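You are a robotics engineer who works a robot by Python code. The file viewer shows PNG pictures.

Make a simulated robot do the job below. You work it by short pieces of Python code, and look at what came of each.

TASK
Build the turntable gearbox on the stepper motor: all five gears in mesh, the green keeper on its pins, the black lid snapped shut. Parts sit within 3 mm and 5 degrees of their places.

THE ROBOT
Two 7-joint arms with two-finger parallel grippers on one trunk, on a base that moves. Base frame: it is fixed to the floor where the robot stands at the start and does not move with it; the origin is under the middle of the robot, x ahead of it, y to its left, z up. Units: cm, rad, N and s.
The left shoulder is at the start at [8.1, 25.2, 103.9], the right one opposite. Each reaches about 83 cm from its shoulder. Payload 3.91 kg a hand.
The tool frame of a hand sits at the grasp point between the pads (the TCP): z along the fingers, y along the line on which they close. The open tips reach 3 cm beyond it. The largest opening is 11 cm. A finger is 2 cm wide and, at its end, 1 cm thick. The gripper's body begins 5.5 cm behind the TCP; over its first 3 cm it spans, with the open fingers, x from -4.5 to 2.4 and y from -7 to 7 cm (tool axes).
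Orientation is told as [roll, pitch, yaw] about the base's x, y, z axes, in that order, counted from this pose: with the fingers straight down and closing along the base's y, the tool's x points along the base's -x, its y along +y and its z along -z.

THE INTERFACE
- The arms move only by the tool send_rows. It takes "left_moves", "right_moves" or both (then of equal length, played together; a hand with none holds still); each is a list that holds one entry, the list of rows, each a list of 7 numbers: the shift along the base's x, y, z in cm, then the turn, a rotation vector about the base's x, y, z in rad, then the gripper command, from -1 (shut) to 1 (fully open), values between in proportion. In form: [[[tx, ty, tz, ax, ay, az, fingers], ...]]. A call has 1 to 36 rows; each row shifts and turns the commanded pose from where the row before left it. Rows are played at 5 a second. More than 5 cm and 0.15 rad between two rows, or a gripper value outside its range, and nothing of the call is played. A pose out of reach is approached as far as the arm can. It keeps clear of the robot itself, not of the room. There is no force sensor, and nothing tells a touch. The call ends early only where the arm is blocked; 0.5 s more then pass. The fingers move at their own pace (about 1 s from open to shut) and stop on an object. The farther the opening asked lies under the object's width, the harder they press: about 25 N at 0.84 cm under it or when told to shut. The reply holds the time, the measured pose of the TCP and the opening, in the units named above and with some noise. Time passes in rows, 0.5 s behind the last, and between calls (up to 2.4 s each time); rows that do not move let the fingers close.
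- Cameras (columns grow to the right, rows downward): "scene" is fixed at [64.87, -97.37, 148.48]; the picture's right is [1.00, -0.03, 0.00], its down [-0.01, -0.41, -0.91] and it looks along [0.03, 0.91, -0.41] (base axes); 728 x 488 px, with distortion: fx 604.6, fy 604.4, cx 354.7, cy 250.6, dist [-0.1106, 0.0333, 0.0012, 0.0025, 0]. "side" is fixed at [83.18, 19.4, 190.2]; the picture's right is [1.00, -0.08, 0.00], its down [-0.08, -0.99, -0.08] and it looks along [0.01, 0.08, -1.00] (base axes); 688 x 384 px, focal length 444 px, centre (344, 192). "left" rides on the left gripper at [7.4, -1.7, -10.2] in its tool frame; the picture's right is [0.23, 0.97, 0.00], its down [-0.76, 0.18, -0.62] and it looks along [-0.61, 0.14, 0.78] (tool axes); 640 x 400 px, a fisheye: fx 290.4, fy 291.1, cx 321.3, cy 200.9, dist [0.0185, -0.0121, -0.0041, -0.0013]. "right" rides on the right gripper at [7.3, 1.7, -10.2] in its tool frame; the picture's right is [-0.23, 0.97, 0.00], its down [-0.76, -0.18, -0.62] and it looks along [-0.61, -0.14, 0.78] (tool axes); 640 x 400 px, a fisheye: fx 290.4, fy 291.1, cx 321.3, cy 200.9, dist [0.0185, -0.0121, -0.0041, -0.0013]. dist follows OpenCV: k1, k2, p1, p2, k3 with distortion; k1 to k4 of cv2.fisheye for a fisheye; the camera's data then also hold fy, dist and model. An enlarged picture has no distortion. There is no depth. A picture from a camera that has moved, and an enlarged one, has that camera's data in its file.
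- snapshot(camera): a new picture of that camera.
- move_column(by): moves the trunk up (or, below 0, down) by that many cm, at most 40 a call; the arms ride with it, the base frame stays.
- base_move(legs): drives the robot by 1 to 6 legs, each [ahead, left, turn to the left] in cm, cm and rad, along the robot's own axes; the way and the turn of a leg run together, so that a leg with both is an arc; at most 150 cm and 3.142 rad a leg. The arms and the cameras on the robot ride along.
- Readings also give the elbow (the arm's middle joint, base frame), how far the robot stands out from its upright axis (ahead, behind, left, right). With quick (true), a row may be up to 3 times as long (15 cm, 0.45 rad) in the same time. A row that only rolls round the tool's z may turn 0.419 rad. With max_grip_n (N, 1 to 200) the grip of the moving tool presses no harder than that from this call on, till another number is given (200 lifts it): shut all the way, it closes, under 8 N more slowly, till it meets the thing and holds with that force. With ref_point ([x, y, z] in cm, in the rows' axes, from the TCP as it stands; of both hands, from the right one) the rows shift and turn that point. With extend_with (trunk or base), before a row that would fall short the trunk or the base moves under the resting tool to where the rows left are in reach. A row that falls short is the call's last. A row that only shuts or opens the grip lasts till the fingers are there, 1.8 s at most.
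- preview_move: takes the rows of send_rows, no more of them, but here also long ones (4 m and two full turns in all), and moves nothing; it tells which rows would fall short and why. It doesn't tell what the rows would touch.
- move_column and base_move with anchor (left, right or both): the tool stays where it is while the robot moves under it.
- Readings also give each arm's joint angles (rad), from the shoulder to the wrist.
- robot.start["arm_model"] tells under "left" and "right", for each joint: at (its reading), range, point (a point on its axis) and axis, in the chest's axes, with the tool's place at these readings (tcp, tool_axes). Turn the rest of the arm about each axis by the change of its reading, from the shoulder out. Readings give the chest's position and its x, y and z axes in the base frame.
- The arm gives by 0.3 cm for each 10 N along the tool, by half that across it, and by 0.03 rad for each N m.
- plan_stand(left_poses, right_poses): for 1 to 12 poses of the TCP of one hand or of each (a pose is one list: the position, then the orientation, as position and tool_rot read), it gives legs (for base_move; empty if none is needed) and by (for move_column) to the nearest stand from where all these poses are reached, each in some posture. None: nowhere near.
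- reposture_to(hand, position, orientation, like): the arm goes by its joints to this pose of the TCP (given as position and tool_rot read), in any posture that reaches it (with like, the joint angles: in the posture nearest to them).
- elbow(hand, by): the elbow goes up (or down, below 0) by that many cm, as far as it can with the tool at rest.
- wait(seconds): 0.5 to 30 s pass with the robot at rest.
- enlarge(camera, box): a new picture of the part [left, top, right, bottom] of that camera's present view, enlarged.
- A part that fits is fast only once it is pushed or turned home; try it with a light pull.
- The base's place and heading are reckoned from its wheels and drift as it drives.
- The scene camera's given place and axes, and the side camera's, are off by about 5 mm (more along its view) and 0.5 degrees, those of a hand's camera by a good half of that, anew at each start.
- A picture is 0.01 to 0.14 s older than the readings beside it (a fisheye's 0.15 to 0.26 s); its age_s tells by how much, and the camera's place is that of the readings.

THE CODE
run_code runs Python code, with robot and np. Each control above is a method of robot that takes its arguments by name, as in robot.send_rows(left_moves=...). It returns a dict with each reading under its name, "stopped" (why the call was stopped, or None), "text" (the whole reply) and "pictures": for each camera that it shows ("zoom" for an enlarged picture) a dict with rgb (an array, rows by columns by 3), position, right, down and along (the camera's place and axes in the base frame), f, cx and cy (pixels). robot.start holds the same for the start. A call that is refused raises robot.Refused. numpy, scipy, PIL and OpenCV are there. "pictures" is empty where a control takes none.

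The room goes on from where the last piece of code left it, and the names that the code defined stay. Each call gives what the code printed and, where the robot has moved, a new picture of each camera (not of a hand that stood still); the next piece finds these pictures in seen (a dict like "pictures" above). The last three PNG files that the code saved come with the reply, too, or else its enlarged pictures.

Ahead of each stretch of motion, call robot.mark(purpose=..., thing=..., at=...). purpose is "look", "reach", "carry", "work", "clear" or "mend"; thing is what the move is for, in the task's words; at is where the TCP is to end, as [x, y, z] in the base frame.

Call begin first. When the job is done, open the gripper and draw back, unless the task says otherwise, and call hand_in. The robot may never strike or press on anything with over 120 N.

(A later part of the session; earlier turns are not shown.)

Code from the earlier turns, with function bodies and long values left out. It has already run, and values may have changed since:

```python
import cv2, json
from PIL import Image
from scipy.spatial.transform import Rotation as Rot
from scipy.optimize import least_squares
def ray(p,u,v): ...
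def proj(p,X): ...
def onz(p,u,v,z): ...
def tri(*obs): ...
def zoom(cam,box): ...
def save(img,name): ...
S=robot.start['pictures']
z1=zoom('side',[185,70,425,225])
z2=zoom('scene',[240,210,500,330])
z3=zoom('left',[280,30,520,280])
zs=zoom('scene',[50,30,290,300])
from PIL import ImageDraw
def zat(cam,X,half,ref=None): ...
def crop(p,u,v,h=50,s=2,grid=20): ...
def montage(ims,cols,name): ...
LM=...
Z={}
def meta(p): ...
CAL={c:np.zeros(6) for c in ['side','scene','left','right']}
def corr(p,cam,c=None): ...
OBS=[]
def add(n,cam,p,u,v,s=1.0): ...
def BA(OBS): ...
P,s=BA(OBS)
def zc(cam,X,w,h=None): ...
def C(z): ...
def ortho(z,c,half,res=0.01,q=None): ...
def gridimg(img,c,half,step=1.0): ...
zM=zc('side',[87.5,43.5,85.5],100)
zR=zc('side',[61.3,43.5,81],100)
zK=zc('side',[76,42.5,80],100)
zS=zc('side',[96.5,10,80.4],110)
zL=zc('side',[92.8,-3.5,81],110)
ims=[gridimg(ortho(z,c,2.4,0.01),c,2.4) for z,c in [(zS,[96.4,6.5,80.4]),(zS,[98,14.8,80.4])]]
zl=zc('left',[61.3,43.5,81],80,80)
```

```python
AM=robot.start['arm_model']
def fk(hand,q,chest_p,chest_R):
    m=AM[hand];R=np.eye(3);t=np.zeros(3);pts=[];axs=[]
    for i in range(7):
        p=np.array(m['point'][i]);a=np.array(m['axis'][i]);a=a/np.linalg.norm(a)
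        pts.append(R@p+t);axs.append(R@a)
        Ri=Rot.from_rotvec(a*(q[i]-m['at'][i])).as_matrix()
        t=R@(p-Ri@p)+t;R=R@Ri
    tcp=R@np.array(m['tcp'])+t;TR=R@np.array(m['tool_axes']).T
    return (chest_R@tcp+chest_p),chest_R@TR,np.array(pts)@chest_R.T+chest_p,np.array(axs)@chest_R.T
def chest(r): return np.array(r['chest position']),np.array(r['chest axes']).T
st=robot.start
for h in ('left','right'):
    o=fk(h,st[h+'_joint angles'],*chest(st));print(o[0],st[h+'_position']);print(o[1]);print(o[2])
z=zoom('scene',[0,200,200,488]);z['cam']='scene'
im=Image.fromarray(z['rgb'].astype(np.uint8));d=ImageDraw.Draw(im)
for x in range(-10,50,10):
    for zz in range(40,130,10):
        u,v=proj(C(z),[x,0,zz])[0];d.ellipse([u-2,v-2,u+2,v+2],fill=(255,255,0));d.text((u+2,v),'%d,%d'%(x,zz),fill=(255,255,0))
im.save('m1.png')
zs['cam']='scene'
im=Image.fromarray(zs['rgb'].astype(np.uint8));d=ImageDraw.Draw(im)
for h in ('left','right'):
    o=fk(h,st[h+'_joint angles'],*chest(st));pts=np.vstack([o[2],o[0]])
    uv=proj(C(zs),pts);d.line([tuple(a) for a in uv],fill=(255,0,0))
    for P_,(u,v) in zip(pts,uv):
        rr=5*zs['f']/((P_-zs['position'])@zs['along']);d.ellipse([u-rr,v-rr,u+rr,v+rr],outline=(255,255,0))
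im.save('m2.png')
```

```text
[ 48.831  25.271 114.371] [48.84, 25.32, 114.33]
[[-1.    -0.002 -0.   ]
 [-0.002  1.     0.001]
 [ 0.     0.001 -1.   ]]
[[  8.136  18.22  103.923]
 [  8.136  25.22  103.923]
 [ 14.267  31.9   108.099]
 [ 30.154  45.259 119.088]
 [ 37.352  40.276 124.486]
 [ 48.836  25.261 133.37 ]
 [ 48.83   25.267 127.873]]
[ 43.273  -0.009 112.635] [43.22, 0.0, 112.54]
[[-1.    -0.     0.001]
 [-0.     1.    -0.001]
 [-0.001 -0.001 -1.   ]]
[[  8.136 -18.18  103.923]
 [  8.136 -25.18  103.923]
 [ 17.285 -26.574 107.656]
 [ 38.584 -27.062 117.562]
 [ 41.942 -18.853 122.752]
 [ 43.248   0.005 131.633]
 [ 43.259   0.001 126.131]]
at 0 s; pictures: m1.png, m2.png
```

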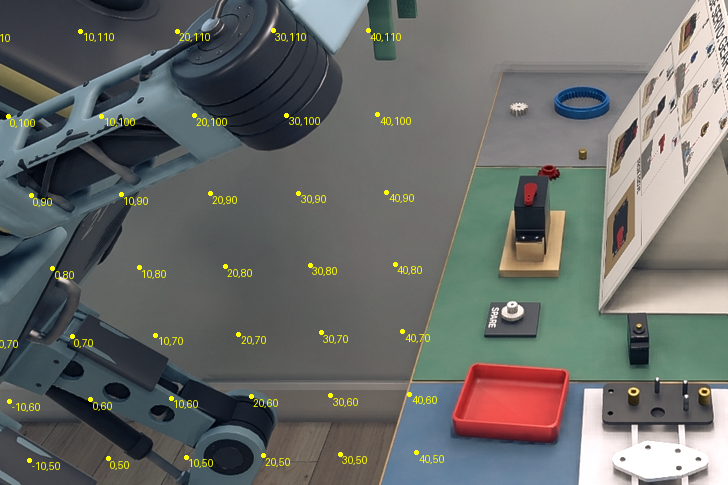

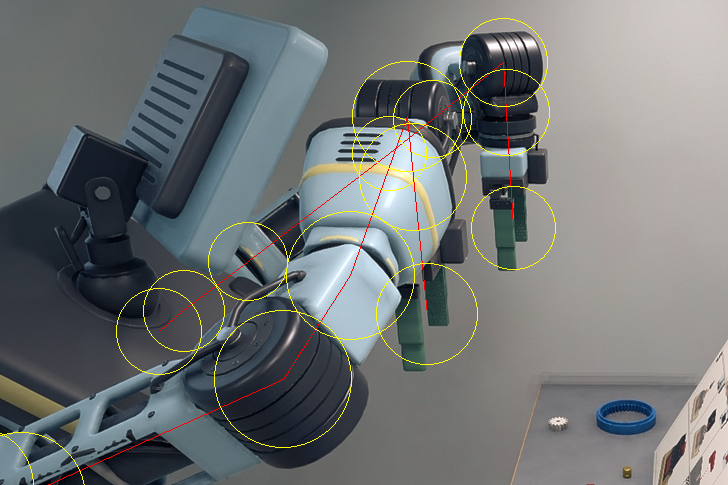

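```python
sc=corr(S['scene'],'scene');sd=corr(S['side'],'side');lf=corr(S['left'],'left');rt=corr(S['right'],'right')
print('TR',onz(sc,419,261,106.15),onz(sd,335,383,106.15))
print('BR',onz(sc,328,389,79.6),onz(sd,275,351,79.6))
print('base back R',onz(sc,433,393,79.6),onz(sd,356,348,79.6),'base back L',onz(sd,349,176,79.6))
print('claw TL',onz(sc,547,304,106.15),'BL',onz(sc,430,443,79.6))
zl['cam']='left'
zw=zoom('left',[40,0,600,300]);zw['cam']='left'
print('claw TL tri',tri((sc,547,304),(C(zw),106,399)))
print('wall floor left',onz(C(zw),362,238,0),onz(C(zw),455,20,0),onz(sd,160,150,0))
za=zoom('scene',[430,200,540,300]);za['cam']='scene'
zb=zoom('side',[370,50,470,130]);zb['cam']='side'
zcc=zoom('side',[120,60,260,170]);zcc['cam']='side'
```

```text
TR [ 79.403  -9.948 106.15 ] [ 79.237  -9.086 106.15 ]
BR [64.572 -8.237 79.6  ] [63.964 -9.367 79.6  ]
base back R [83.528 -9.863 79.6  ] [ 83.681 -10.125  79.6  ] base back L [85.187 32.013 79.6  ]
claw TL [ 95.771 -24.262 106.15 ] BL [ 81.048 -22.764  79.6  ]
claw TL tri (array([ 95.928, -23.956, 106.044]), array([0.071, 0.071]))
wall floor left [54.949 58.783  0.   ] [-27.955  64.047   0.   ] [ 5.649 58.774  0.   ]
at 0 s; pictures: 071_zoom.png, 072_zoom.png, 073_zoom.png
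```

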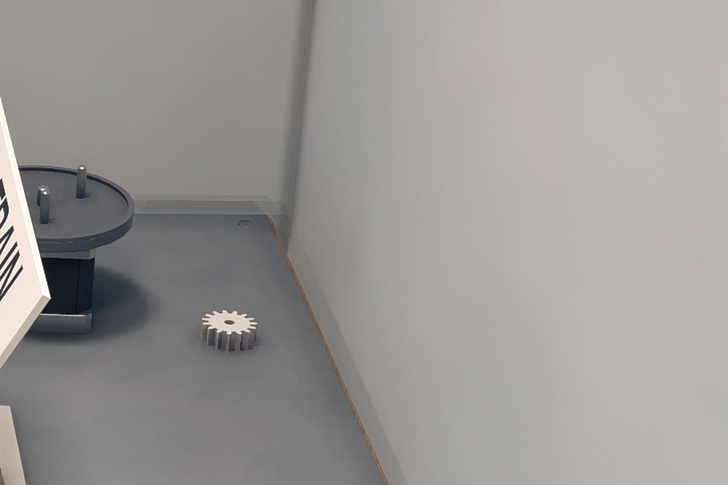

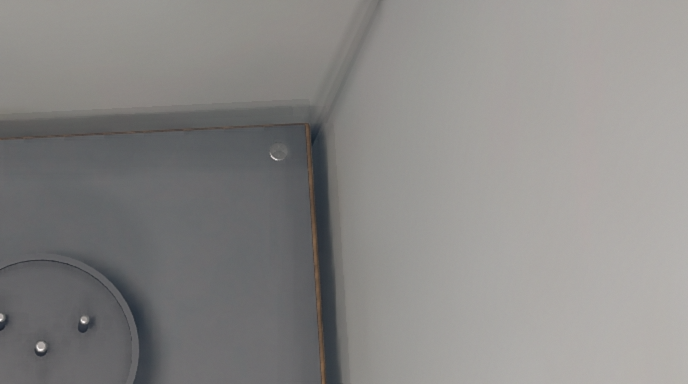

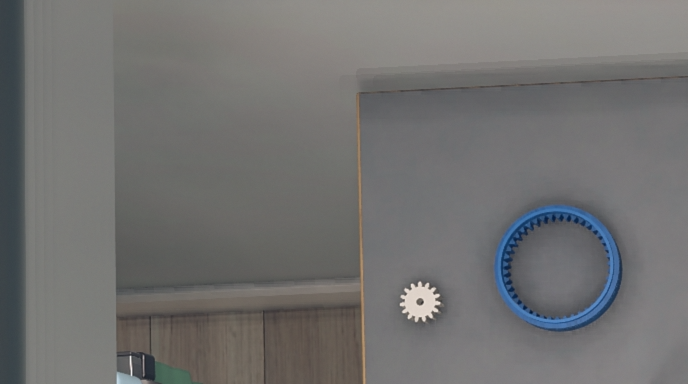

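```python
o1,d1=ray(C(za),292,250);_,d2=ray(C(za),312,10);o2,d3=ray(C(zb),318,125);_,d4=ray(C(zb),378,3)
n1=np.cross(d1,d2);n2=np.cross(d3,d4)
for zz in (80,100): print('corner',np.linalg.solve(np.array([n1[:2],n2[:2]]),[n1@o1-n1[2]*zz,n2@o2-n2[2]*zz]))
R0=np.diag([-1.,1,-1])
def toolR(rpy): return Rot.from_euler('xyz',rpy).as_matrix()@R0
def quad_dist(P,a,b,c):
    # rectangle a,b,(b+c-a),c
    e1=b-a;l1=np.linalg.norm(e1);e1=e1/l1;e2=c-a;e2=e2-(e2@e1)*e1;l2=np.linalg.norm(e2);e2/=l2
    Q=P-a;s=np.clip(Q@e1,0,l1);t=np.clip(Q@e2,0,l2)
    return np.linalg.norm(Q-s[:,None]*e1-t[:,None]*e2,axis=1)
A_=np.array
def envd(P):
    D={}
    D['stand']=quad_dist(P,A_([65.5,32.6,79.6]),A_([64.3,-9.6,79.6]),A_([80.9,32.2,106.2]))-0.3
    D['claw']=quad_dist(P,A_([81.2,-23,79.6]),A_([80,-65,79.6]),A_([96.1,-23.8,106.2]))-0.3
    D['supp']=np.minimum(quad_dist(P,A_([85,32,79.6]),A_([83.7,-10,79.6]),A_([77,32,99.])),99)
    D['wallL']=(60.5-0.029*(P[:,0]-20))-P[:,1]
    D['wallB']=(104.3+0.029*(P[:,1]-10))-P[:,0]
    dx=np.maximum(47-P[:,0],0);dz=np.maximum(P[:,2]-79.4,0)
    D['table']=np.hypot(dx,dz)
    D['servo']=np.linalg.norm(P-A_([56,3,85]),axis=1)-8
    return D
def arm_spheres(o,hand='left'):
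    tcp,TR,pts,ax=o;sh,el,wr=pts[1],pts[3],pts[5]
    P=[];R=[]
    for t in np.linspace(0,1,6): P.append(sh+(el-sh)*t);R.append(5.5 if 0<t<1 else 7)
    for t,r in [(.15,5.5),(.3,5),(.45,6),(.55,6.3),(.65,6.3),(.75,6.3),(.88,5.5),(1,5.5)]: P.append(el+(wr-el)*t);R.append(r)
    return np.array(P),np.array(R)
def hand_spheres(tcp,TR,hand='left'):
    L=[[0,0,-14,4],[7.4,-1.7 if hand=='left' else 1.7,-11,2.2],[4,0,-12,2.5],[-2.8,0,-8,1.8],[-2.8,0,-11,1.8]]
    for y in(-5,-2.5,0,2.5,5):
        for z in(-7.5,-10): L.append([0,y,z,2.6])
    L=np.array(L,float);return L[:,:3]@TR.T+tcp,L[:,3]
def clear(o,hand='left',withhand=True):
    P,R=arm_spheres(o)
    if withhand:
        P2,R2=hand_spheres(o[0],o[1],hand);P=np.vstack([P,P2]);R=np.r_[R,R2]
    D=envd(P);return {k:float((v-R).min()) for k,v in D.items()}
def ik(hand,pos,TR,cp,cR,q0,elb=None,w=0.02):
    rg=np.array(AM[hand]['range']);q=np.clip(np.array(q0,float),rg[:,0]+1e-3,rg[:,1]-1e-3)
    for it in range(60):
        o=fk(hand,q,cp,cR)
        e=np.r_[(pos-o[0]),20*Rot.from_matrix(TR@o[1].T).as_rotvec()]
        J=np.vstack([np.cross(o[3],o[0]-o[2]).T,20*o[3].T])
        if np.linalg.norm(e)<0.01: break
        dq=J.T@np.linalg.solve(J@J.T+0.5*np.eye(6),e)
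        dq*=min(1,0.4/np.abs(dq).max());q=q+dq
    o=fk(hand,q,cp,cR);return q,o,np.linalg.norm(e)
def selfmotion(hand,pos,TR,cp,cR,n=72):
    # analytic S-R-S style sweep
    m=AM[hand];rg=np.array(m['range']);at=np.array(m['at']);pt=np.array(m['point']);ax=np.array(m['axis']);ax=ax/np.linalg.norm(ax,axis=1)[:,None]
    sh=pt[1];el=pt[3];wr=pt[5];T0=np.array(m['tool_axes']).T
    pc=cR.T@(pos-cp);Rc=cR.T@TR;Rt=Rc@T0.T
    W=pc-Rt@(np.array(m['tcp'])-wr);d=np.linalg.norm(W-sh)
    qs=np.linspace(rg[3,0],rg[3,1],400)
    Ws=Rot.from_rotvec(np.outer(qs-at[3],ax[3])).apply(wr-el)+el;ds=np.linalg.norm(Ws-sh,axis=1)
    k0=ds.argmax()
    if d>ds.max() or d<ds[-1]: return []
    q4=np.interp(-d,-ds[k0:],qs[k0:]);R4=Rot.from_rotvec((q4-at[3])*ax[3]).as_matrix();w0=R4@(wr-el)+el-sh
    u=(W-sh)/d;Ra=Rot.align_vectors([u],[w0/np.linalg.norm(w0)])[0].as_matrix()
    def dec(Rm,a,b,c):
        # Rm=Ra(t1)Rb(t2)Rc(t3)
        v=Rm@c;out=[]
        # a.Rb(t2)c = a.v
        cpar=(c@b)*b;cper=c-cpar;A=a@cper;B=a@np.cross(b,cper);Cc=a@v-a@cpar;r=np.hypot(A,B)
        if abs(Cc)>r: return out
        for s in(1,-1):
            t2=np.arctan2(B,A)+s*np.arccos(Cc/r);Rb=Rot.from_rotvec(b*t2).as_matrix();c2=Rb@c
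            p1=c2-(c2@a)*a;p2=v-(v@a)*a;t1=np.arctan2(a@np.cross(p1,p2),p1@p2)
            t3=Rot.from_matrix((Rot.from_rotvec(a*t1).as_matrix()@Rb).T@Rm).as_rotvec()@c
            out.append(np.array([t1,t2,t3]))
        return out
    def fit(t,i):
        q=at[i:i+3]+t;mid=rg[i:i+3].mean(1);q=(q-mid+np.pi)%(2*np.pi)-np.pi+mid
        return q,np.minimum(q-rg[i:i+3,0],rg[i:i+3,1]-q).min()
    sols=[]
    for ph in np.linspace(0,2*np.pi,n,endpoint=False):
        Rs=Rot.from_rotvec(u*ph).as_matrix()@Ra
        for t in dec(Rs,ax[0],ax[1],ax[2]):
            qa,ma=fit(t,0)
            if ma<0: continue
            for t_ in dec((Rs@R4).T@Rt,ax[4],ax[5],ax[6]):
                qb,mb=fit(t_,4)
                if mb<0: continue
                sols.append((np.r_[qa,q4,qb],min(ma,mb)))
    return sols
def chest_at(bx,by,yaw,cx=6.74,cz=105.03,bow=0.5866):
    Rz=Rot.from_euler('z',yaw).as_matrix()
    return Rz@A_([cx,0,cz])+[bx,by,0],Rz@Rot.from_euler('y',bow).as_matrix()
def best(hand,pos,rpy,ch,n=48,mm=0.05):
    b=None
    for q,mg in selfmotion(hand,A_(pos,float),toolR(rpy),*ch,n=n):
        if mg<mm: continue
        o=fk(hand,q,*ch);c=clear(o,hand,False);k=min(c,key=c.get)
        if b is None or c[k]>b[0]: b=(round(c[k],1),k,q.round(2),o[2][3].round(0),np.linalg.norm(o[0]-pos).round(2))
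    return b
import time;t0=time.time()
T={'sun':[96.5,6,82.7],'C':[98.2,14.4,82.7],'lid':[93.1,-4.2,84.5],'B':[97.7,40.3,82.7],'mot':[88,44,89],'key':[76.2,42.7,83],'ring':[61.5,43.6,83],'A':[51.5,41.9,82.7]}
for base in [(38,0,0),(38,-10,0),(38,-20,0),(36,-5,-0.3),(34,-10,-0.5)]:
    print(base)
    for n,p in T.items(): print('  ',n,best('left',p,[0,0,0],chest_at(*base)))
print(time.time()-t0)
```

```text
corner [105.415  59.011]
corner [104.641  57.284]
(38, 0, 0)
   sun (0.4, 'stand', array([ 2.64,  0.03, -2.46,  1.35,  2.38, -0.97,  0.83]), array([ 77.,  24., 117.]), np.float64(0.01))
   C (0.7, 'stand', array([ 2.65,  0.2 , -2.5 ,  1.39,  2.33, -0.97,  0.71]), array([ 77.,  30., 117.]), np.float64(0.01))
   lid (-0.3, 'stand', array([ 2.67, -0.19, -2.41,  1.27,  2.49, -1.01,  0.94]), array([ 76.,  17., 118.]), np.float64(0.01))
   B (2.0, 'wallB', array([ 1.95,  0.93, -1.32,  1.36, -1.71,  1.63, -2.72]), array([ 68.,  50., 100.]), np.float64(0.0))
   mot (6.8, 'wallL', array([ 0.05,  2.49,  0.  ,  1.74,  2.41, -0.91,  0.14]), array([ 62.,  45., 125.]), np.float64(0.01))
   key (4.8, 'stand', array([ 0.23,  2.47, -0.28,  2.19,  2.14, -0.59,  0.35]), array([ 58.,  47., 127.]), np.float64(0.01))
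   ring None
   A None
(38, -10, 0)
   sun (-0.1, 'stand', array([ 2.64,  0.31, -2.42,  1.5 , -0.97,  1.  , -2.34]), array([ 76.,  24., 117.]), np.float64(0.0))
   C (-0.7, 'stand', array([ 2.62,  0.48, -2.44,  1.45, -1.01,  1.05, -2.5 ]), array([ 75.,  29., 116.]), np.float64(0.0))
   lid (0.5, 'stand', array([ 2.75,  0.04, -2.47,  1.52, -0.74,  0.91, -2.25]), array([ 75.,  15., 120.]), np.float64(0.0))
   B (2.0, 'wallB', array([ 1.88,  0.97, -1.16,  1.14,  1.36, -1.67,  0.12]), array([67., 41., 99.]), np.float64(0.01))
   mot (6.0, 'stand', array([-0.22,  1.91,  0.69,  1.51,  1.82, -1.44,  0.16]), array([ 57.,  46., 111.]), np.float64(0.01))
   key (4.8, 'stand', array([ 0.31,  1.26,  0.46,  1.96,  1.35, -1.84,  0.25]), array([47., 47., 95.]), np.float64(0.01))
   ring (9.5, 'servo', array([ 2.66,  2.21, -1.89,  2.28,  1.41, -1.83,  0.1 ]), array([32., 44., 95.]), np.float64(0.01))
   A (9.5, 'servo', array([-0.61,  0.58,  1.41,  2.46,  1.41, -1.84, -0.1 ]), array([22., 36., 94.]), np.float64(0.01))
(38, -20, 0)
   sun (-1.3, 'stand', array([ 2.67,  0.53, -2.48,  1.54, -1.03,  1.02, -2.49]), array([ 73.,  20., 116.]), np.float64(0.0))
   C (0.7, 'wallB', array([ 2.64, -0.25,  2.49,  1.41, -2.29, -0.98, -0.71]), array([ 76.,  -1., 117.]), np.float64(0.01))
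   lid (-0.1, 'stand', array([ 2.74,  0.33, -2.45,  1.66, -0.96,  0.96, -2.27]), array([ 74.,  14., 120.]), np.float64(0.0))
   B (-3.2, 'stand', array([ 2.27,  0.92, -1.98,  0.7 ,  1.86, -1.42, -0.25]), array([ 69.,  30., 105.]), np.float64(0.01))
   mot (3.3, 'stand', array([-0.46,  1.88,  0.96,  1.15,  1.76, -1.53, -0.16]), array([ 58.,  36., 109.]), np.float64(0.01))
   key (4.8, 'stand', array([ 0.38,  1.23,  0.51,  1.65,  1.24, -1.87, -0.1 ]), array([47., 37., 94.]), np.float64(0.01))
   ring (6.3, 'servo', array([ 2.67,  0.37,  1.85,  1.93, -1.92, -0.99, -2.13]), array([ 73.,  20., 118.]), np.float64(0.01))
   A (6.3, 'servo', array([ 2.72,  0.5 ,  1.72,  2.1 , -1.83, -0.98, -2.48]), array([ 70.,  24., 118.]), np.float64(0.01))
(36, -5, -0.3)
   sun (1.6, 'stand', array([-0.44,  2.45,  0.71,  1.72, -1.18,  1.06, -2.1 ]), array([ 80.,  28., 116.]), np.float64(0.01))
   C (0.7, 'wallB', array([ 2.66, -0.35,  2.35,  1.7 , -2.05, -0.99, -0.71]), array([ 77.,  -1., 117.]), np.float64(0.01))
   lid (2.1, 'stand', array([ 2.77,  0.38, -2.48,  1.71,  2.16, -0.95,  1.17]), array([ 81.,  19., 120.]), np.float64(0.01))
   B (2.0, 'wallB', array([ 1.09,  1.32, -0.32,  1.45, -1.81,  1.74, -2.89]), array([68., 45., 97.]), np.float64(0.0))
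   mot (6.4, 'stand', array([ 0.78,  2.12, -0.64,  1.74,  2.09, -1.12,  0.12]), array([ 60.,  45., 120.]), np.float64(0.01))
   key (4.8, 'stand', array([ 0.46,  2.51, -1.02,  2.14,  2.63, -0.43, -0.36]), array([ 62.,  36., 129.]), np.float64(0.01))
   ring (8.7, 'servo', array([-1.06,  0.51,  1.5 ,  2.4 ,  1.54, -1.45,  0.07]), array([ 31.,  43., 106.]), np.float64(0.01))
   A None
(34, -10, -0.5)
   sun (2.2, 'wallB', array([-0.01,  2.36,  0.03,  1.86, -0.98,  0.81, -2.33]), array([ 79.,  21., 122.]), np.float64(0.01))
   C (0.7, 'wallB', array([ 2.55, -0.09,  2.06,  1.77, -1.91, -1.08, -1.  ]), array([ 81.,  -7., 115.]), np.float64(0.01))
   lid (2.6, 'stand', array([-0.11,  2.48,  0.29,  1.93, -1.01,  0.85, -2.04]), array([ 80.,  16., 123.]), np.float64(0.01))
   B (2.0, 'wallB', array([-0.14,  2.36, -0.93,  1.29,  0.29,  0.88,  2.33]), array([ 79.,  23., 119.]), np.float64(0.01))
   mot (4.7, 'stand', array([ 1.9 ,  2.06, -1.35,  1.55,  1.69, -1.56,  0.  ]), array([ 57.,  41., 108.]), np.float64(0.01))
   key (4.8, 'servo', array([ 2.65,  2.43, -1.67,  1.93,  1.29, -1.91, -0.03]), array([47., 39., 93.]), np.float64(0.01))
   ring (4.8, 'servo', array([-0.55,  0.3 ,  1.65,  2.12, -1.83,  1.96,  2.85]), array([35., 33., 91.]), np.float64(0.01))
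   A (4.8, 'servo', array([-0.57, -0.01,  1.75,  2.22, -1.81,  1.94,  2.63]), array([28., 25., 91.]), np.float64(0.01))
3.8367257118225098
at 0 s; pictures: none, as the robot has not moved
```

```python
print('table edge',onz(sd,199,300,79.4),onz(sd,200,380,79.4),onz(sc,212,434,79.4),onz(sc,251,302,79.4),'far',onz(sd,425,242,79.4),onz(sd,430,320,79.4))
def best2(hand,pos,rpy,ch,n=48,mm=0.08):
    b=None
    for q,mg in selfmotion(hand,A_(pos,float),toolR(rpy),*ch,n=n):
        if mg<mm: continue
        o=fk(hand,q,*ch);c=clear(o,hand,False);c['wallB']+=2.5;k=min(c,key=c.get)
        if b is None or c[k]>b[0]: b=(round(c[k],1),k,q.round(2),o[2][3].round(0))
    return b
for yaw in (-0.4,-0.6,-0.8,-1.0):
  for by in (-15,-7,0,7):
    bx=44.5-(6.5*np.cos(yaw)+14.5*abs(np.sin(yaw)))
    ch=chest_at(bx,by,yaw);out=[]
    for n,p in T.items():
        b=best2('left',p,[0,0,0],ch,n=36);out.append('%s %s'%(n,None if b is None else '%.1f%s'%(b[0],b[1][:2]+b[1][-1])))
    print(yaw,round(bx,1),by,(ch[0]+ch[1]@[2,25.2,0]).round(0),' | '.join(out))
```

```text
table edge [46.031  4.196 79.4  ] [ 45.339 -14.912  79.4  ] [ 45.393 -19.779  79.4  ] [46.859 24.391 79.4  ] far [102.763  14.16   79.4  ] [102.278  -4.857  79.4  ]
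-0.4 32.9 -15 [ 50.   5. 104.] sun 2.1std | C 3.2waB | lid 1.2std | B 0.3std | mot 3.7std | key 4.8seo | ring 4.8seo | A 4.8seo
-0.4 32.9 -7 [ 50.  13. 104.] sun 1.3std | C 2.6std | lid 1.4std | B 2.9std | mot 5.7std | key 4.8std | ring 7.1seo | A 7.1seo
-0.4 32.9 0 [ 50.  20. 104.] sun 1.6std | C 1.6std | lid 1.6std | B 4.5waB | mot 6.8std | key 4.8std | ring 7.7waL | A None
-0.4 32.9 7 [ 50.  27. 104.] sun 1.6std | C 1.3std | lid 1.3std | B 4.5waB | mot 6.3waL | key 4.8std | ring None | A None
-0.6 30.9 -15 [ 52.   1. 104.] sun 3.2std | C 3.2waB | lid 1.7std | B -0.3std | mot 2.3std | key 4.4seo | ring 4.4seo | A 4.4seo
-0.6 30.9 -7 [ 52.   9. 104.] sun 2.7std | C 3.2waB | lid 2.0std | B 2.5std | mot 4.9std | key 4.8std | ring 5.2seo | A 5.2seo
-0.6 30.9 0 [ 52.  16. 104.] sun 2.9std | C 3.1std | lid 2.2std | B 4.5waB | mot 6.3waL | key 4.8std | ring 8.3seo | A 8.3seo
-0.6 30.9 7 [ 52.  23. 104.] sun 2.9std | C 3.1std | lid 2.2std | B 4.5waB | mot 6.9std | key 4.8std | ring None | A None
-0.8 29.6 -15 [ 54.  -3. 104.] sun 3.6std | C 3.2waB | lid 2.3std | B -2.6std | mot 0.6std | key 4.2std | ring 5.2seo | A 5.2seo
-0.8 29.6 -7 [ 54.   5. 104.] sun 3.5std | C 3.2waB | lid 2.7std | B 2.3std | mot 3.7std | key 4.1seo | ring 4.1seo | A 4.1seo
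-0.8 29.6 0 [ 54.  12. 104.] sun 3.6std | C 3.2waB | lid 2.9std | B 3.5std | mot 5.5std | key 4.8std | ring 5.9seo | A 1.4std
-0.8 29.6 7 [ 54.  19. 104.] sun 3.8std | C 3.2waB | lid 2.9std | B 4.5waB | mot 6.7waL | key 2.6waL | ring 9.6seo | A None
-1.0 28.8 -15 [ 55.  -8. 104.] sun 4.5std | C 3.2waB | lid 2.9std | B None | mot -2.1std | key 3.0std | ring 6.6seo | A 7.2seo
-1.0 28.8 -7 [ 55.  -0. 104.] sun 3.8std | C 3.2waB | lid 2.7std | B 0.8std | mot 1.9std | key 4.3seo | ring 4.3seo | A -3.1std
-1.0 28.8 0 [ 55.   7. 104.] sun 3.8std | C 3.2waB | lid 3.1std | B 3.0std | mot 4.3std | key 4.3seo | ring 4.3seo | A -7.2std
-1.0 28.8 7 [ 55.  14. 104.] sun 4.2std | C 3.2waB | lid 3.3std | B 4.3std | mot 5.8std | key 4.8std | ring 6.7seo | A None
at 0 s; pictures: none, as the robot has not moved
```

```python
def best3(hand,pos,rpy,ch,fam=None,n=48,mm=0.08):
    b=None
    for q,mg in selfmotion(hand,A_(pos,float),toolR(rpy),*ch,n=n):
        if mg<mm: continue
        if fam==1 and q[1]>1.57: continue
        if fam==2 and q[1]<1.57: continue
        o=fk(hand,q,*ch);c=clear(o,hand,False);c['wallB']+=5;k=min(c,key=c.get)
        if b is None or c[k]>b[0]: b=(round(c[k],1),k,q.round(2),o[2][3].round(0))
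    return b
for up in (0,7,14):
  fr=(21.4-up)/21.4
  for yaw,by in ((-0.5,0),(-0.7,0)):
    bx=44.5-((6.5+2*(1-fr))*np.cos(yaw)+14.5*abs(np.sin(yaw)))
    ch=chest_at(bx,by,yaw,6.74*fr,105.03+up,0.5866*fr)
    for fam in(1,2):
        out=[]
        for n,p in T.items():
            b=best3('left',p,[0,0,0],ch,fam,n=60);out.append('%s %s'%(n,None if b is None else '%.1f%s'%(b[0],b[1][:2]+b[1][-1])))
        print(up,yaw,round(bx,1),by,'F',fam,(ch[0]+ch[1]@[2,25.2,0]).round(0),' | '.join(out))
```

```text
0 -0.5 31.8 0 F 1 [ 51.  18. 104.] sun 0.7std | C 2.2std | lid 2.0std | B 5.6std | mot 2.4waL | key 3.6waL | ring 9.7seo | A None
0 -0.5 31.8 0 F 2 [ 51.  18. 104.] sun 2.4std | C 2.8std | lid 1.1std | B 5.1waL | mot 6.6waL | key 4.8std | ring None | A None
0 -0.7 30.2 0 F 1 [ 53.  14. 104.] sun 2.2std | C 3.6std | lid 0.7std | B 4.1std | mot 5.9std | key 4.8std | ring 7.0seo | A 7.0seo
0 -0.7 30.2 0 F 2 [ 53.  14. 104.] sun 3.4std | C 3.8std | lid 2.6std | B 4.1std | mot 6.1std | key None | ring 7.0seo | A 7.0seo
7 -0.5 31.3 0 F 1 [ 49.  19. 111.] sun 2.2std | C 2.7std | lid 2.3std | B 5.0std | mot 5.0std | key 4.8waL | ring 10.2waL | A None
7 -0.5 31.3 0 F 2 [ 49.  19. 111.] sun 3.1std | C 4.0std | lid 1.0std | B 4.7std | mot 7.1std | key 4.8waL | ring 10.2waL | A None
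7 -0.7 29.7 0 F 1 [ 51.  15. 111.] sun 2.2std | C 4.6std | lid 2.6std | B 4.0std | mot 5.8waL | key 4.8std | ring 10.2waL | A 12.2waL
7 -0.7 29.7 0 F 2 [ 51.  15. 111.] sun 4.5std | C 5.2std | lid 3.5std | B 4.0std | mot 6.7std | key 4.8std | ring 10.2waL | A 12.2waL
14 -0.5 30.7 0 F 1 [ 47.  20. 119.] sun 2.7std | C 2.3std | lid 2.1std | B 4.1std | mot 6.9std | key 4.8std | ring 10.2waL | A 12.2waL
14 -0.5 30.7 0 F 2 [ 47.  20. 119.] sun None | C 4.1std | lid None | B 4.1std | mot 7.5std | key 4.8std | ring 10.2waL | A 11.8waL
14 -0.7 29.2 0 F 1 [ 49.  17. 119.] sun 2.7std | C 4.1std | lid 3.1std | B 3.9std | mot 5.9std | key 4.8std | ring 10.2waL | A 12.2waL
14 -0.7 29.2 0 F 2 [ 49.  17. 119.] sun 4.8std | C 5.6std | lid 3.6std | B 3.9std | mot 7.2std | key 4.8std | ring 10.2waL | A 11.9waL
at 0 s; pictures: none, as the robot has not moved
```

```python
FZ=[]
def tool_of(r,h='left'): return A_(r[h+'_position'],float),toolR(r[h+'_tool_rot'])
def ztool(pt,w,r,cam='left',h=None):
    p,R=tool_of(r,cam);return zc(cam,p+R@A_(pt,float),w,h or w)
for y in(-5.5,5.5):
    z=ztool([0,y,2],90,st);z['tool']=tool_of(st);z['gap']=st['left_finger_gap'];FZ.append(z)
ims=[]
for z,y in zip(FZ,(-5.5,5.5)):
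    im=Image.fromarray(z['rgb'].astype(np.uint8));d=ImageDraw.Draw(im);p,R=z['tool']
    for x in(-1,1):
        for yy in(y,y+np.sign(y)):
            for zz in(3,2,1):
                u,v=proj(C(z),p+R@A_([x,yy,zz]))[0];d.ellipse([u-2,v-2,u+2,v+2],fill=(255,255,0))
    ims.append(im)
montage(ims,2,'m1.png')
robot.mark(purpose='reach',thing='orange sun gear',at=[96.5,6,82.7])
r=robot.move_column(by=8);print(r['text'])
```

```text
time_s: 1.6
left_position: [48.85, 25.24, 122.12]
left_tool_rot: [-0.001, 0.001, 0.002]
left_finger_gap: 10.98
left_joint angles: [2.676, 0.703, -1.552, 1.473, -1.121, 2.009, -2.264]
left_elbow: [29.27, 44.27, 127.3]
right_position: [43.25, -0.01, 120.39]
right_tool_rot: [-0.003, 0.003, 0.001]
right_finger_gap: 11.02
right_joint angles: [2.471, 0.131, -1.21, 1.421, 1.943, -2.014, 1.449]
right_elbow: [37.34, -26.6, 125.47]
trunk travel left (down, up): [-38.0, 13.4]
robot x, y, heading: [-0.26, -0.27, 0.005]
stands out: [54.1, 29.8, 51.3, 33.9]
chest position: [5.03, 0.08, 112.33]
chest axes: [[0.877, 0.0, -0.4805], [0.0, 1.0, 0.0], [0.4805, 0.0, 0.877]]
at 2 s; pictures: scene, right, left, side, m1.png
```

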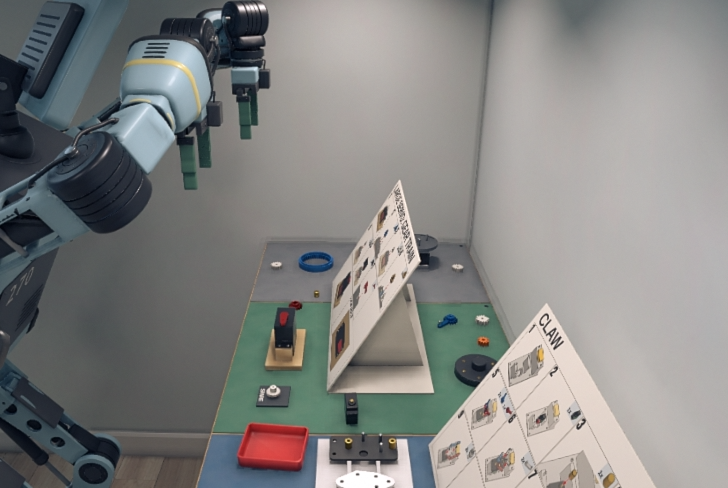

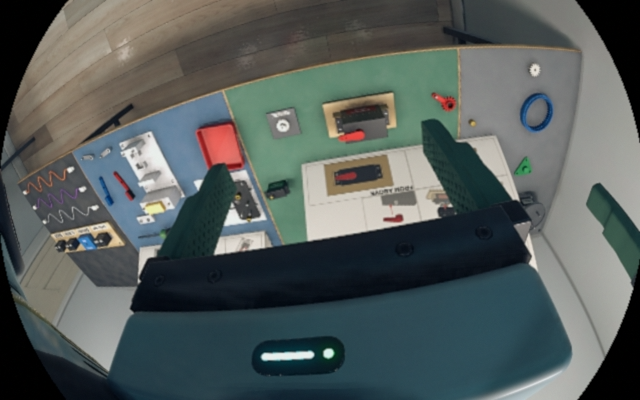

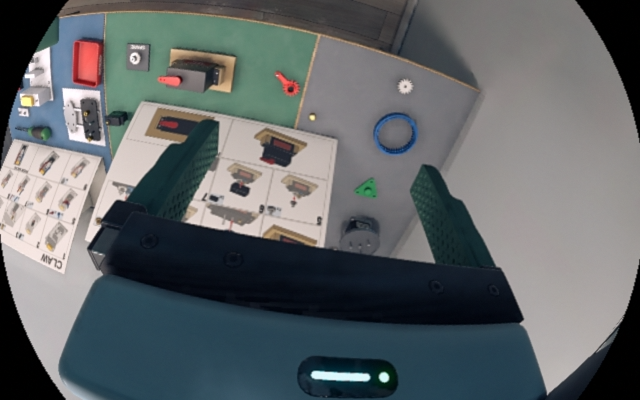

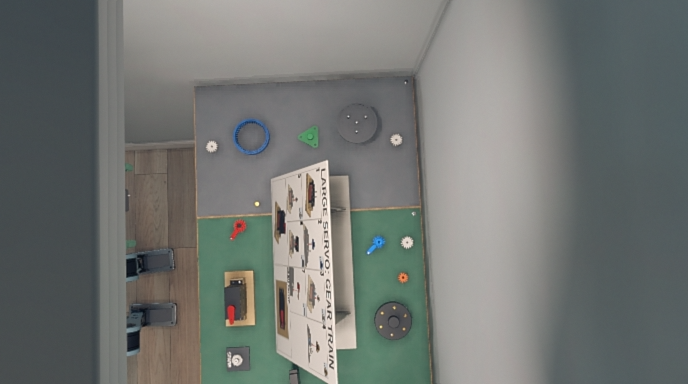

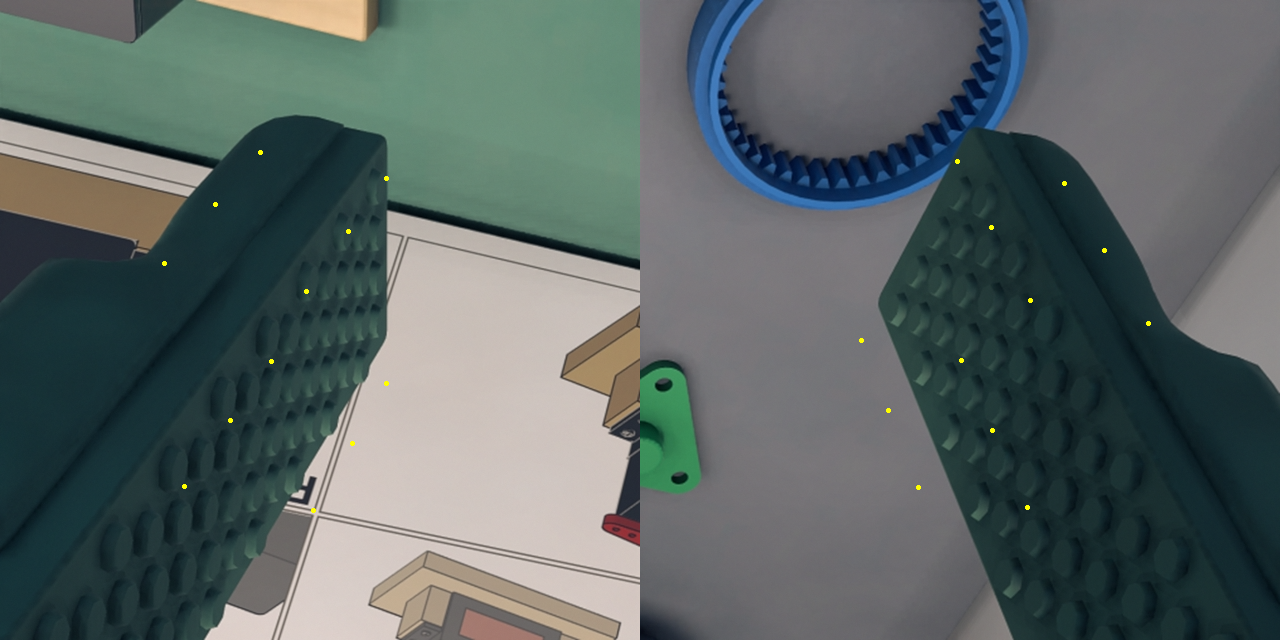

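```python
r1=r;LOG=[r1]
for h in ('left','right'):
    o=fk(h,r[h+'_joint angles'],*chest(r));print(o[0],r[h+'_position'])
z=zoom('scene',[0,200,200,488]);z['cam']='scene'
im=Image.fromarray(z['rgb'].astype(np.uint8));d=ImageDraw.Draw(im)
cp,cR=chest(r)
for w,col in((10,(255,255,0)),(15,(255,0,0))):
  for n_ in (10,13):
    for zz in range(-45,1,15):
        for sgn in(-1,1):
            u,v=proj(C(z),cp+cR@[n_,sgn*w,zz])[0];d.ellipse([u-2,v-2,u+2,v+2],fill=col);d.text((u+2,v),'%d,%d,%d'%(n_,sgn*w,zz),fill=col)
im.save('m1.png')
zm1=zc('left',[88,44,85.5],60,60);save(zm1['rgb'],'m2.png')
zm2=zc('scene',[89,44,84],100);save(zm2['rgb'],'m3.png')
```

```text
[ 48.777  25.295 122.109] [48.85, 25.24, 122.12]
[ 43.189   0.049 120.371] [43.25, -0.01, 120.39]
at 2 s; pictures: m1.png, m2.png, m3.png
```

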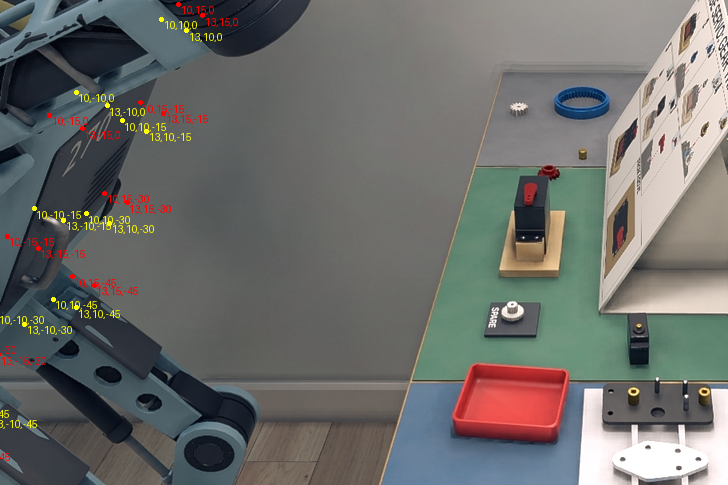

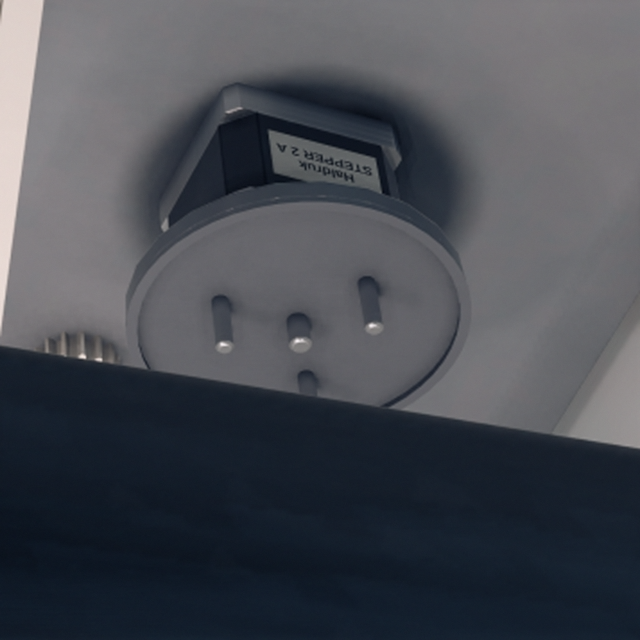

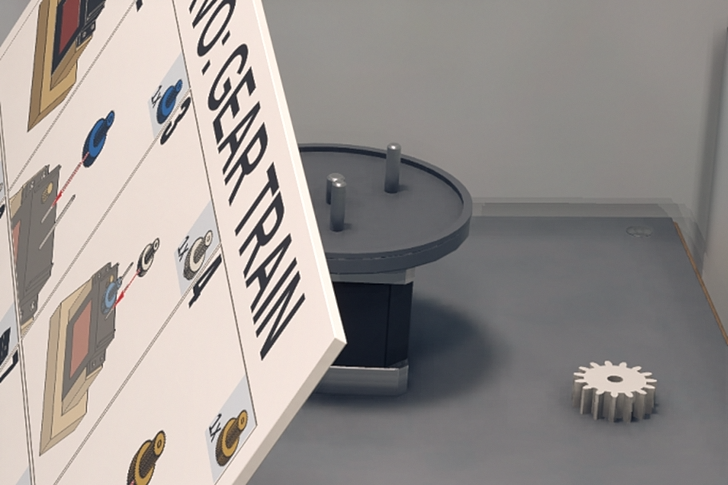

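```python
CH=dict(cx=5.29,cz=112.33,bow=np.arcsin(0.4805))
T={'sun':([96.5,6,82.7],0),'C':([98.2,14.4,82.7],0),'lid':([93.1,-4.2,84.5],0),'B':([97.7,40.3,82.7],20),'m25':([90,45,89],25),'m145':([86,45,89],145),'key':([76.2,42.7,83],60),'ring':([61.5,43.6,83],90),'A':([51.5,41.9,82.7],100)}
def best4(hand,pos,yw,ch,fam=None,n=72,mm=0.1,wb=1):
    b=None
    for q,mg in selfmotion(hand,A_(pos,float),toolR([0,0,np.radians(yw)]),*ch,n=n):
        if mg<mm or q[5]*wb<0: continue
        if fam==1 and q[1]>1.57: continue
        if fam==2 and q[1]<1.57: continue
        o=fk(hand,q,*ch);c=clear(o,hand,False);c['wallB']+=5;k=min(c,key=c.get)
        if b is None or c[k]>b[0]: b=(round(c[k],1),k,q.round(2),o[2][3].round(0))
    return b
for yaw,by in ((-0.6,0),(-0.7,-3),(-0.7,3),(-0.85,0),(-0.85,5),(-1.0,5)):
    bx=45-(4.6*np.cos(yaw)+13.5*abs(np.sin(yaw)))
    ch=chest_at(bx,by,yaw,**CH)
    for fam in(1,2):
        out=[]
        for n,(p,yw) in T.items():
            b=best4('left',p,yw,ch,fam);out.append('%s %s'%(n,None if b is None else '%.1f%s'%(b[0],b[1][:2]+b[1][-1])))
        print(yaw,round(bx,1),by,'F',fam,(ch[0]+ch[1]@[2,25.2,0]).round(0),' | '.join(out))
```

```text
-0.6 33.6 0 F 1 [ 54.  17. 111.] sun 2.7std | C 4.9std | lid 4.0std | B 5.5std | m25 5.5std | m145 4.4waL | key 4.8std | ring 10.2waL | A 12.2waL
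-0.6 33.6 0 F 2 [ 54.  17. 111.] sun 5.3std | C 5.7waB | lid 4.2std | B 5.3std | m25 7.8std | m145 7.7std | key 4.8std | ring 10.2waL | A 11.1waL
-0.7 32.8 -3 F 1 [ 54.  12. 111.] sun 4.3std | C 5.7std | lid 3.6std | B 5.6std | m25 6.4std | m145 6.7std | key 4.8std | ring 10.2waL | A 12.2waL
-0.7 32.8 -3 F 2 [ 54.  12. 111.] sun 5.8std | C 5.7waB | lid 4.6std | B 5.6std | m25 6.9std | m145 7.0std | key 4.8std | ring 10.2waL | A 12.2waL
-0.7 32.8 3 F 1 [ 54.  18. 111.] sun 2.8std | C 5.4std | lid 4.3std | B 5.9std | m25 5.3std | m145 4.3std | key 4.8std | ring 10.2waL | A 5.6std
-0.7 32.8 3 F 2 [ 54.  18. 111.] sun 5.8std | C 5.7waB | lid 4.6std | B 5.8std | m25 7.9std | m145 7.8waL | key 4.8std | ring 10.2waL | A 10.2std
-0.85 31.8 0 F 1 [ 55.  11. 111.] sun 5.3std | C 5.7waB | lid 2.6std | B 6.0std | m25 6.4std | m145 6.6std | key 4.8std | ring 10.2waL | A -3.4std
-0.85 31.8 0 F 2 [ 55.  11. 111.] sun 6.2std | C 5.7waB | lid 4.9std | B 6.0std | m25 6.9std | m145 6.9std | key 4.8std | ring 10.2waL | A -1.0std
-0.85 31.8 5 F 1 [ 55.  16. 111.] sun 4.0std | C 5.7waB | lid 4.1std | B 6.3std | m25 5.3std | m145 5.0waL | key 4.8std | ring 10.2waL | A -0.3std
-0.85 31.8 5 F 2 [ 55.  16. 111.] sun 6.3std | C 5.7waB | lid 5.0std | B 6.3std | m25 7.8std | m145 7.7std | key 4.8std | ring 10.2waL | A 4.0std
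-1.0 31.2 5 F 1 [ 56.  13. 111.] sun 6.0std | C 5.7waB | lid 2.1std | B 6.3std | m25 6.6std | m145 6.7std | key 4.8std | ring -0.2std | A -3.1std
-1.0 31.2 5 F 2 [ 56.  13. 111.] sun 6.5std | C 5.7waB | lid 5.1std | B 6.3std | m25 7.2std | m145 6.5std | key 4.8std | ring 4.4std | A -0.9std
at 2 s; pictures: none, as the robot has not moved
```

```python
ch=chest_at(32.5,-2,-0.7,**CH)
def listsol(pos,yw,ch,n=36,wb=1,hand='left',rp=(0,0)):
    for q,mg in selfmotion(hand,A_(pos,float),toolR([rp[0],rp[1],np.radians(yw)]),*ch,n=n):
        if q[5]*wb<0: continue
        o=fk(hand,q,*ch);c=clear(o,hand,False);wbk=c.pop('wallB');k=min(c,key=c.get)
        print('    ',q.round(2),o[2][3].round(0),'%.1f %s wb %.1f mg %.2f'%(c[k],k,wbk,mg))
for n,(p,yw) in T.items():
    print(n);listsol(p,yw,ch,n=24)
print('above');listsol([92,10,113],0,ch,24)
```

```text
129.] 5.4 stand wb 9.8 mg 0.21
     [-0.35  2.39 -1.37  1.63  0.97  0.91  2.18] [ 83.  21. 126.] 4.7 stand wb 9.8 mg 0.17
     [2.79 0.75 1.78 1.63 0.97 0.91 2.18] [ 83.  21. 126.] 4.7 stand wb 9.8 mg 0.18
     [-0.59  2.43 -1.39  1.63  1.2   1.08  2.07] [ 86.  18. 122.] 3.9 stand wb 9.8 mg 0.14
     [2.55 0.71 1.75 1.63 1.2  1.08 2.07] [ 86.  18. 122.] 3.9 stand wb 9.8 mg 0.42
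     [-0.83  2.46 -1.43  1.63  1.39  1.27  2.01] [ 87.  16. 117.] 3.0 stand wb 9.6 mg 0.11
     [2.31 0.68 1.71 1.63 1.39 1.27 2.01] [ 87.  16. 117.] 3.0 stand wb 9.6 mg 0.66
     [-1.06  2.48 -1.47  1.63  1.57  1.46  1.99] [ 87.  14. 111.] -0.7 stand wb 9.4 mg 0.08
     [2.08 0.66 1.67 1.63 1.57 1.46 1.99] [ 87.  14. 111.] -0.7 stand wb 9.4 mg 0.54
     [1.85 0.65 1.62 1.63 1.74 1.66 2.01] [ 87.  14. 106.] -5.1 stand wb 9.5 mg 0.35
     [1.62 0.64 1.57 1.63 1.93 1.85 2.06] [ 86.  15. 101.] -5.0 stand wb 9.8 mg 0.16
m145
     [ 2.53  2.36 -1.71  1.76 -1.86  1.81 -0.53] [ 56.  45. 101.] 6.3 stand wb 13.8 mg 0.19
     [-0.61  0.78  1.43  1.76 -1.86  1.81 -0.53] [ 56.  45. 101.] 6.3 stand wb 13.8 mg 0.19
     [ 2.26  2.34 -1.69  1.76 -1.69  1.61 -0.49] [ 55.  46. 107.] 6.6 wallL wb 13.8 mg 0.23
     [-0.88  0.8   1.45  1.76 -1.69  1.61 -0.49] [ 55.  46. 107.] 6.6 wallL wb 13.8 mg 0.27
     [ 1.98  2.32 -1.66  1.76 -1.54  1.4  -0.48] [ 56.  46. 113.] 6.4 wallL wb 13.8 mg 0.25
     [ 1.69  2.3  -1.62  1.76 -1.37  1.2  -0.5 ] [ 57.  45. 119.] 7.2 stand wb 13.8 mg 0.26
     [ 1.4   2.3  -1.58  1.76 -1.18  1.   -0.57] [ 60.  43. 124.] 7.2 stand wb 13.8 mg 0.27
     [ 1.11  2.3  -1.54  1.76 -0.94  0.81 -0.7 ] [ 63.  40. 128.] 6.9 stand wb 13.8 mg 0.27
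     [ 0.82  2.31 -1.5   1.76 -0.62  0.67 -0.92] [ 67.  37. 131.] 6.6 stand wb 13.8 mg 0.26
     [ 0.53  2.33 -1.47  1.76 -0.19  0.58 -1.25] [ 71.  33. 132.] 6.0 stand wb 13.8 mg 0.24
     [ 0.25  2.35 -1.44  1.76  0.28  0.59 -1.63] [ 75.  29. 132.] 5.4 stand wb 13.8 mg 0.22
     [-0.02  2.38 -1.43  1.76  0.69  0.69 -1.93] [ 79.  25. 130.] 4.6 stand wb 13.8 mg 0.19
     [-0.28  2.4  -1.42  1.76  0.99  0.85 -2.14] [ 82.  21. 127.] 3.7 stand wb 13.7 mg 0.16
     [ 2.86  0.74  1.72  1.76  0.99  0.85 -2.14] [ 82.  21. 127.] 3.7 stand wb 13.7 mg 0.10
     [-0.54  2.43 -1.43  1.76  1.22  1.03 -2.25] [ 85.  18. 123.] 2.5 stand wb 12.5 mg 0.13
     [ 2.61  0.71  1.71  1.76  1.22  1.03 -2.25] [ 85.  18. 123.] 2.5 stand wb 12.5 mg 0.36
     [-0.79  2.46 -1.44  1.76  1.4   1.23 -2.31] [ 87.  16. 118.] 1.3 stand wb 10.7 mg 0.11
     [ 2.36  0.68  1.7   1.76  1.4   1.23 -2.31] [ 87.  16. 118.] 1.3 stand wb 10.7 mg 0.61
     [-1.03  2.48 -1.47  1.76  1.57  1.44 -2.33] [ 87.  14. 112.] -0.1 stand wb 9.9 mg 0.08
     [ 2.11  0.66  1.67  1.76  1.57  1.44 -2.33] [ 87.  14. 112.] -0.2 stand wb 9.9 mg 0.57
     [ 1.87  0.64  1.65  1.76  1.72  1.65 -2.31] [ 87.  14. 106.] -4.9 stand wb 10.3 mg 0.36
     [ 1.62  0.63  1.61  1.76  1.89  1.85 -2.26] [ 86.  15. 100.] -4.9 stand wb 11.9 mg 0.16
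key
     [-0.43  0.41  1.38  2.05 -2.06  1.9  -2.1 ] [47. 40. 94.] 4.8 stand wb 23.6 mg 0.11
     [-0.67  0.46  1.33  2.05 -1.92  1.69 -2.  ] [ 45.  43. 100.] 4.8 stand wb 23.6 mg 0.32
     [-0.9   0.52  1.29  2.05 -1.79  1.46 -1.94] [ 46.  45. 106.] 4.8 stand wb 23.6 mg 0.25
     [ 2.    2.56 -1.88  2.05 -1.68  1.24 -1.9 ] [ 47.  45. 112.] 4.8 stand wb 23.6 mg 0.00
     [-1.14  0.58  1.27  2.05 -1.68  1.24 -1.9 ] [ 47.  45. 112.] 4.8 stand wb 23.5 mg 0.01
     [ 1.75  2.5  -1.88  2.05 -1.56  1.   -1.89] [ 50.  45. 118.] 4.8 stand wb 23.6 mg 0.07
     [ 1.48  2.43 -1.86  2.05 -1.42  0.77 -1.91] [ 54.  44. 124.] 4.8 stand wb 23.6 mg 0.13
     [ 1.2   2.37 -1.82  2.05 -1.23  0.55 -2.  ] [ 59.  41. 128.] 4.8 stand wb 23.6 mg 0.19
     [ 0.9   2.33 -1.76  2.05 -0.86  0.35 -2.27] [ 64.  38. 130.] 4.8 stand wb 23.6 mg 0.24
     [ 0.59  2.3  -1.67  2.05 -0.03  0.24 -3.  ] [ 70.  35. 131.] 4.4 stand wb 23.6 mg 0.00
     [ 0.26  2.28 -1.57  2.05  0.83  0.34  2.52] [ 75.  30. 130.] 2.8 stand wb 22.7 mg 0.28
     [-0.07  2.29 -1.47  2.05  1.21  0.54  2.23] [ 80.  26. 128.] 1.0 stand wb 17.9 mg 0.27
     [-0.39  2.32 -1.39  2.05  1.41  0.76  2.13] [ 84.  22. 124.] -1.3 stand wb 14.1 mg 0.24
     [2.75 0.82 1.75 2.05 1.41 0.76 2.13] [ 84.  22. 124.] -1.3 stand wb 14.1 mg 0.21
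     [-0.69  2.37 -1.32  2.05  1.55  0.99  2.11] [ 86.  19. 119.] -3.6 stand wb 11.4 mg 0.19
     [2.45 0.77 1.82 2.05 1.55 0.99 2.11] [ 86.  19. 119.] -3.6 stand wb 11.4 mg 0.51
     [-0.97  2.43 -1.28  2.05  1.67  1.22  2.12] [ 87.  16. 113.] -5.8 stand wb 10.1 mg 0.14
     [2.17 0.71 1.86 2.05 1.67 1.22 2.12] [ 87.  16. 113.] -5.9 stand wb 10.1 mg 0.70
     [1.91 0.65 1.88 2.05 1.79 1.45 2.16] [ 87.  14. 106.] -5.8 stand wb 10.3 mg 0.56
     [1.65 0.58 1.88 2.05 1.91 1.67 2.22] [ 85.  13. 100.] -5.4 stand wb 11.9 mg 0.34
     [1.41 0.52 1.86 2.05 2.05 1.88 2.31] [83. 14. 94.] -5.3 supp wb 14.8 mg 0.12
ring
     [-0.41 -0.02  1.61  2.25 -2.1   1.98 -1.91] [35. 32. 91.] 9.6 table wb 38.3 mg 0.03
     [-0.64 -0.02  1.48  2.25 -1.97  1.76 -1.8 ] [33. 34. 97.] 10.2 wallL wb 38.3 mg 0.25
     [-0.87  0.02  1.35  2.25 -1.86  1.53 -1.72] [ 32.  36. 104.] 10.2 wallL wb 38.3 mg 0.28
     [-1.09  0.08  1.23  2.25 -1.78  1.3  -1.66] [ 32.  38. 111.] 10.2 wallL wb 38.3 mg 0.07
     [ 1.    2.48 -2.2   2.25 -0.68  0.11 -2.25] [ 58.  38. 132.] 10.2 wallL wb 38.3 mg 0.08
     [ 0.75  2.35 -2.17  2.25  1.14  0.2   2.3 ] [ 65.  37. 132.] 10.2 wallL wb 32.9 mg 0.22
     [ 0.46  2.23 -2.07  2.25  1.44  0.43  2.08] [ 72.  35. 130.] 10.2 wallL wb 26.4 mg 0.34
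     [ 0.09  2.14 -1.9   2.25  1.57  0.68  2.05] [ 77.  32. 126.] 8.6 stand wb 20.8 mg 0.43
     [-0.34  2.09 -1.66  2.25  1.65  0.92  2.06] [ 81.  29. 121.] 4.7 stand wb 16.4 mg 0.48
     [2.8  1.05 1.48 2.25 1.65 0.92 2.06] [ 81.  29. 121.] 4.7 stand wb 16.4 mg 0.17
     [-0.8   2.1  -1.39  2.25  1.73  1.16  2.1 ] [ 84.  27. 115.] 0.5 stand wb 13.6 mg 0.35
     [2.34 1.04 1.75 2.25 1.73 1.16 2.1 ] [ 84.  27. 115.] 0.5 stand wb 13.6 mg 0.62
     [1.93 0.98 1.97 2.25 1.81 1.4  2.15] [ 85.  25. 108.] -4.6 stand wb 12.6 mg 0.59
     [1.59 0.87 2.11 2.25 1.91 1.63 2.22] [ 84.  23. 101.] -5.3 stand wb 13.4 mg 0.37
     [1.32 0.75 2.18 2.25 2.02 1.86 2.31] [82. 21. 95.] -5.5 stand wb 16.0 mg 0.15
A
     [-0.49 -0.35  1.69  2.33 -2.04  1.87 -1.96] [28. 24. 94.] 12.2 wallL wb 43.3 mg 0.05
     [-0.73 -0.35  1.49  2.33 -1.94  1.64 -1.86] [ 25.  26. 101.] 12.2 wallL wb 43.3 mg 0.05
     [-0.98 -0.31  1.29  2.33 -1.85  1.41 -1.78] [ 25.  28. 107.] 12.2 wallL wb 43.3 mg 0.09
     [ 1.09  2.56 -2.55  2.33  1.43  0.06  1.82] [ 54.  39. 132.] 12.2 wallL wb 43.3 mg 0.00
     [ 0.73  2.18 -2.53  2.33  1.65  0.56  1.77] [ 68.  39. 128.] 12.1 wallL wb 30.6 mg 0.03
     [ 0.44  1.99 -2.4   2.33  1.7   0.81  1.81] [ 73.  38. 123.] 12.2 wallL wb 25.0 mg 0.17
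     [-0.12  1.85 -2.    2.33  1.76  1.05  1.86] [ 77.  36. 117.] 5.1 stand wb 20.7 mg 0.57
     [-1.    1.84 -1.27  2.33  1.82  1.29  1.92] [ 80.  34. 111.] -2.2 stand wb 18.1 mg 0.15
     [2.14 1.31 1.88 2.33 1.82 1.29 1.92] [ 80.  34. 111.] -2.2 stand wb 18.1 mg 0.69
     [1.52 1.18 2.35 2.33 1.89 1.53 1.99] [ 81.  32. 104.] -6.4 stand wb 17.4 mg 0.22
     [1.19 1.   2.52 2.33 1.99 1.76 2.08] [79. 29. 97.] -5.5 supp wb 18.5 mg 0.05
     [0.98 0.81 2.57 2.33 2.11 1.98 2.2 ] [76. 27. 91.] -5.5 stand wb 21.5 mg 0.00
above
     [ 0.31  1.79  0.66  1.86 -1.21  1.94 -1.99] [ 78.  35. 120.] 6.9 stand wb 6.8 mg 0.07
     [ 0.59  1.98  0.23  1.86 -1.08  1.74 -2.08] [ 75.  35. 125.] 12.9 stand wb 6.8 mg 0.26
     [ 0.64  2.18  0.02  1.86 -0.95  1.56 -2.2 ] [ 72.  33. 131.] 13.2 servo wb 6.8 mg 0.39
     [ 0.62  2.38 -0.14  1.86 -0.79  1.39 -2.34] [ 69.  31. 135.] 13.2 servo wb 6.8 mg 0.19
     [ 2.92 -0.3   1.86  1.86  0.79  1.4   2.48] [ 66.  -7. 135.] 13.2 servo wb 6.8 mg 0.05
     [ 2.71 -0.34  1.62  1.86  0.95  1.56  2.34] [ 69. -10. 131.] 13.2 servo wb 6.8 mg 0.06
     [ 2.5  -0.32  1.39  1.86  1.09  1.75  2.23] [ 72. -12. 125.] 13.2 servo wb 6.8 mg 0.08
     [ 2.3  -0.26  1.16  1.86  1.21  1.94  2.14] [ 75. -12. 120.] 7.5 stand wb 6.8 mg 0.06
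at 2 s; pictures: none, as the robot has not moved
```

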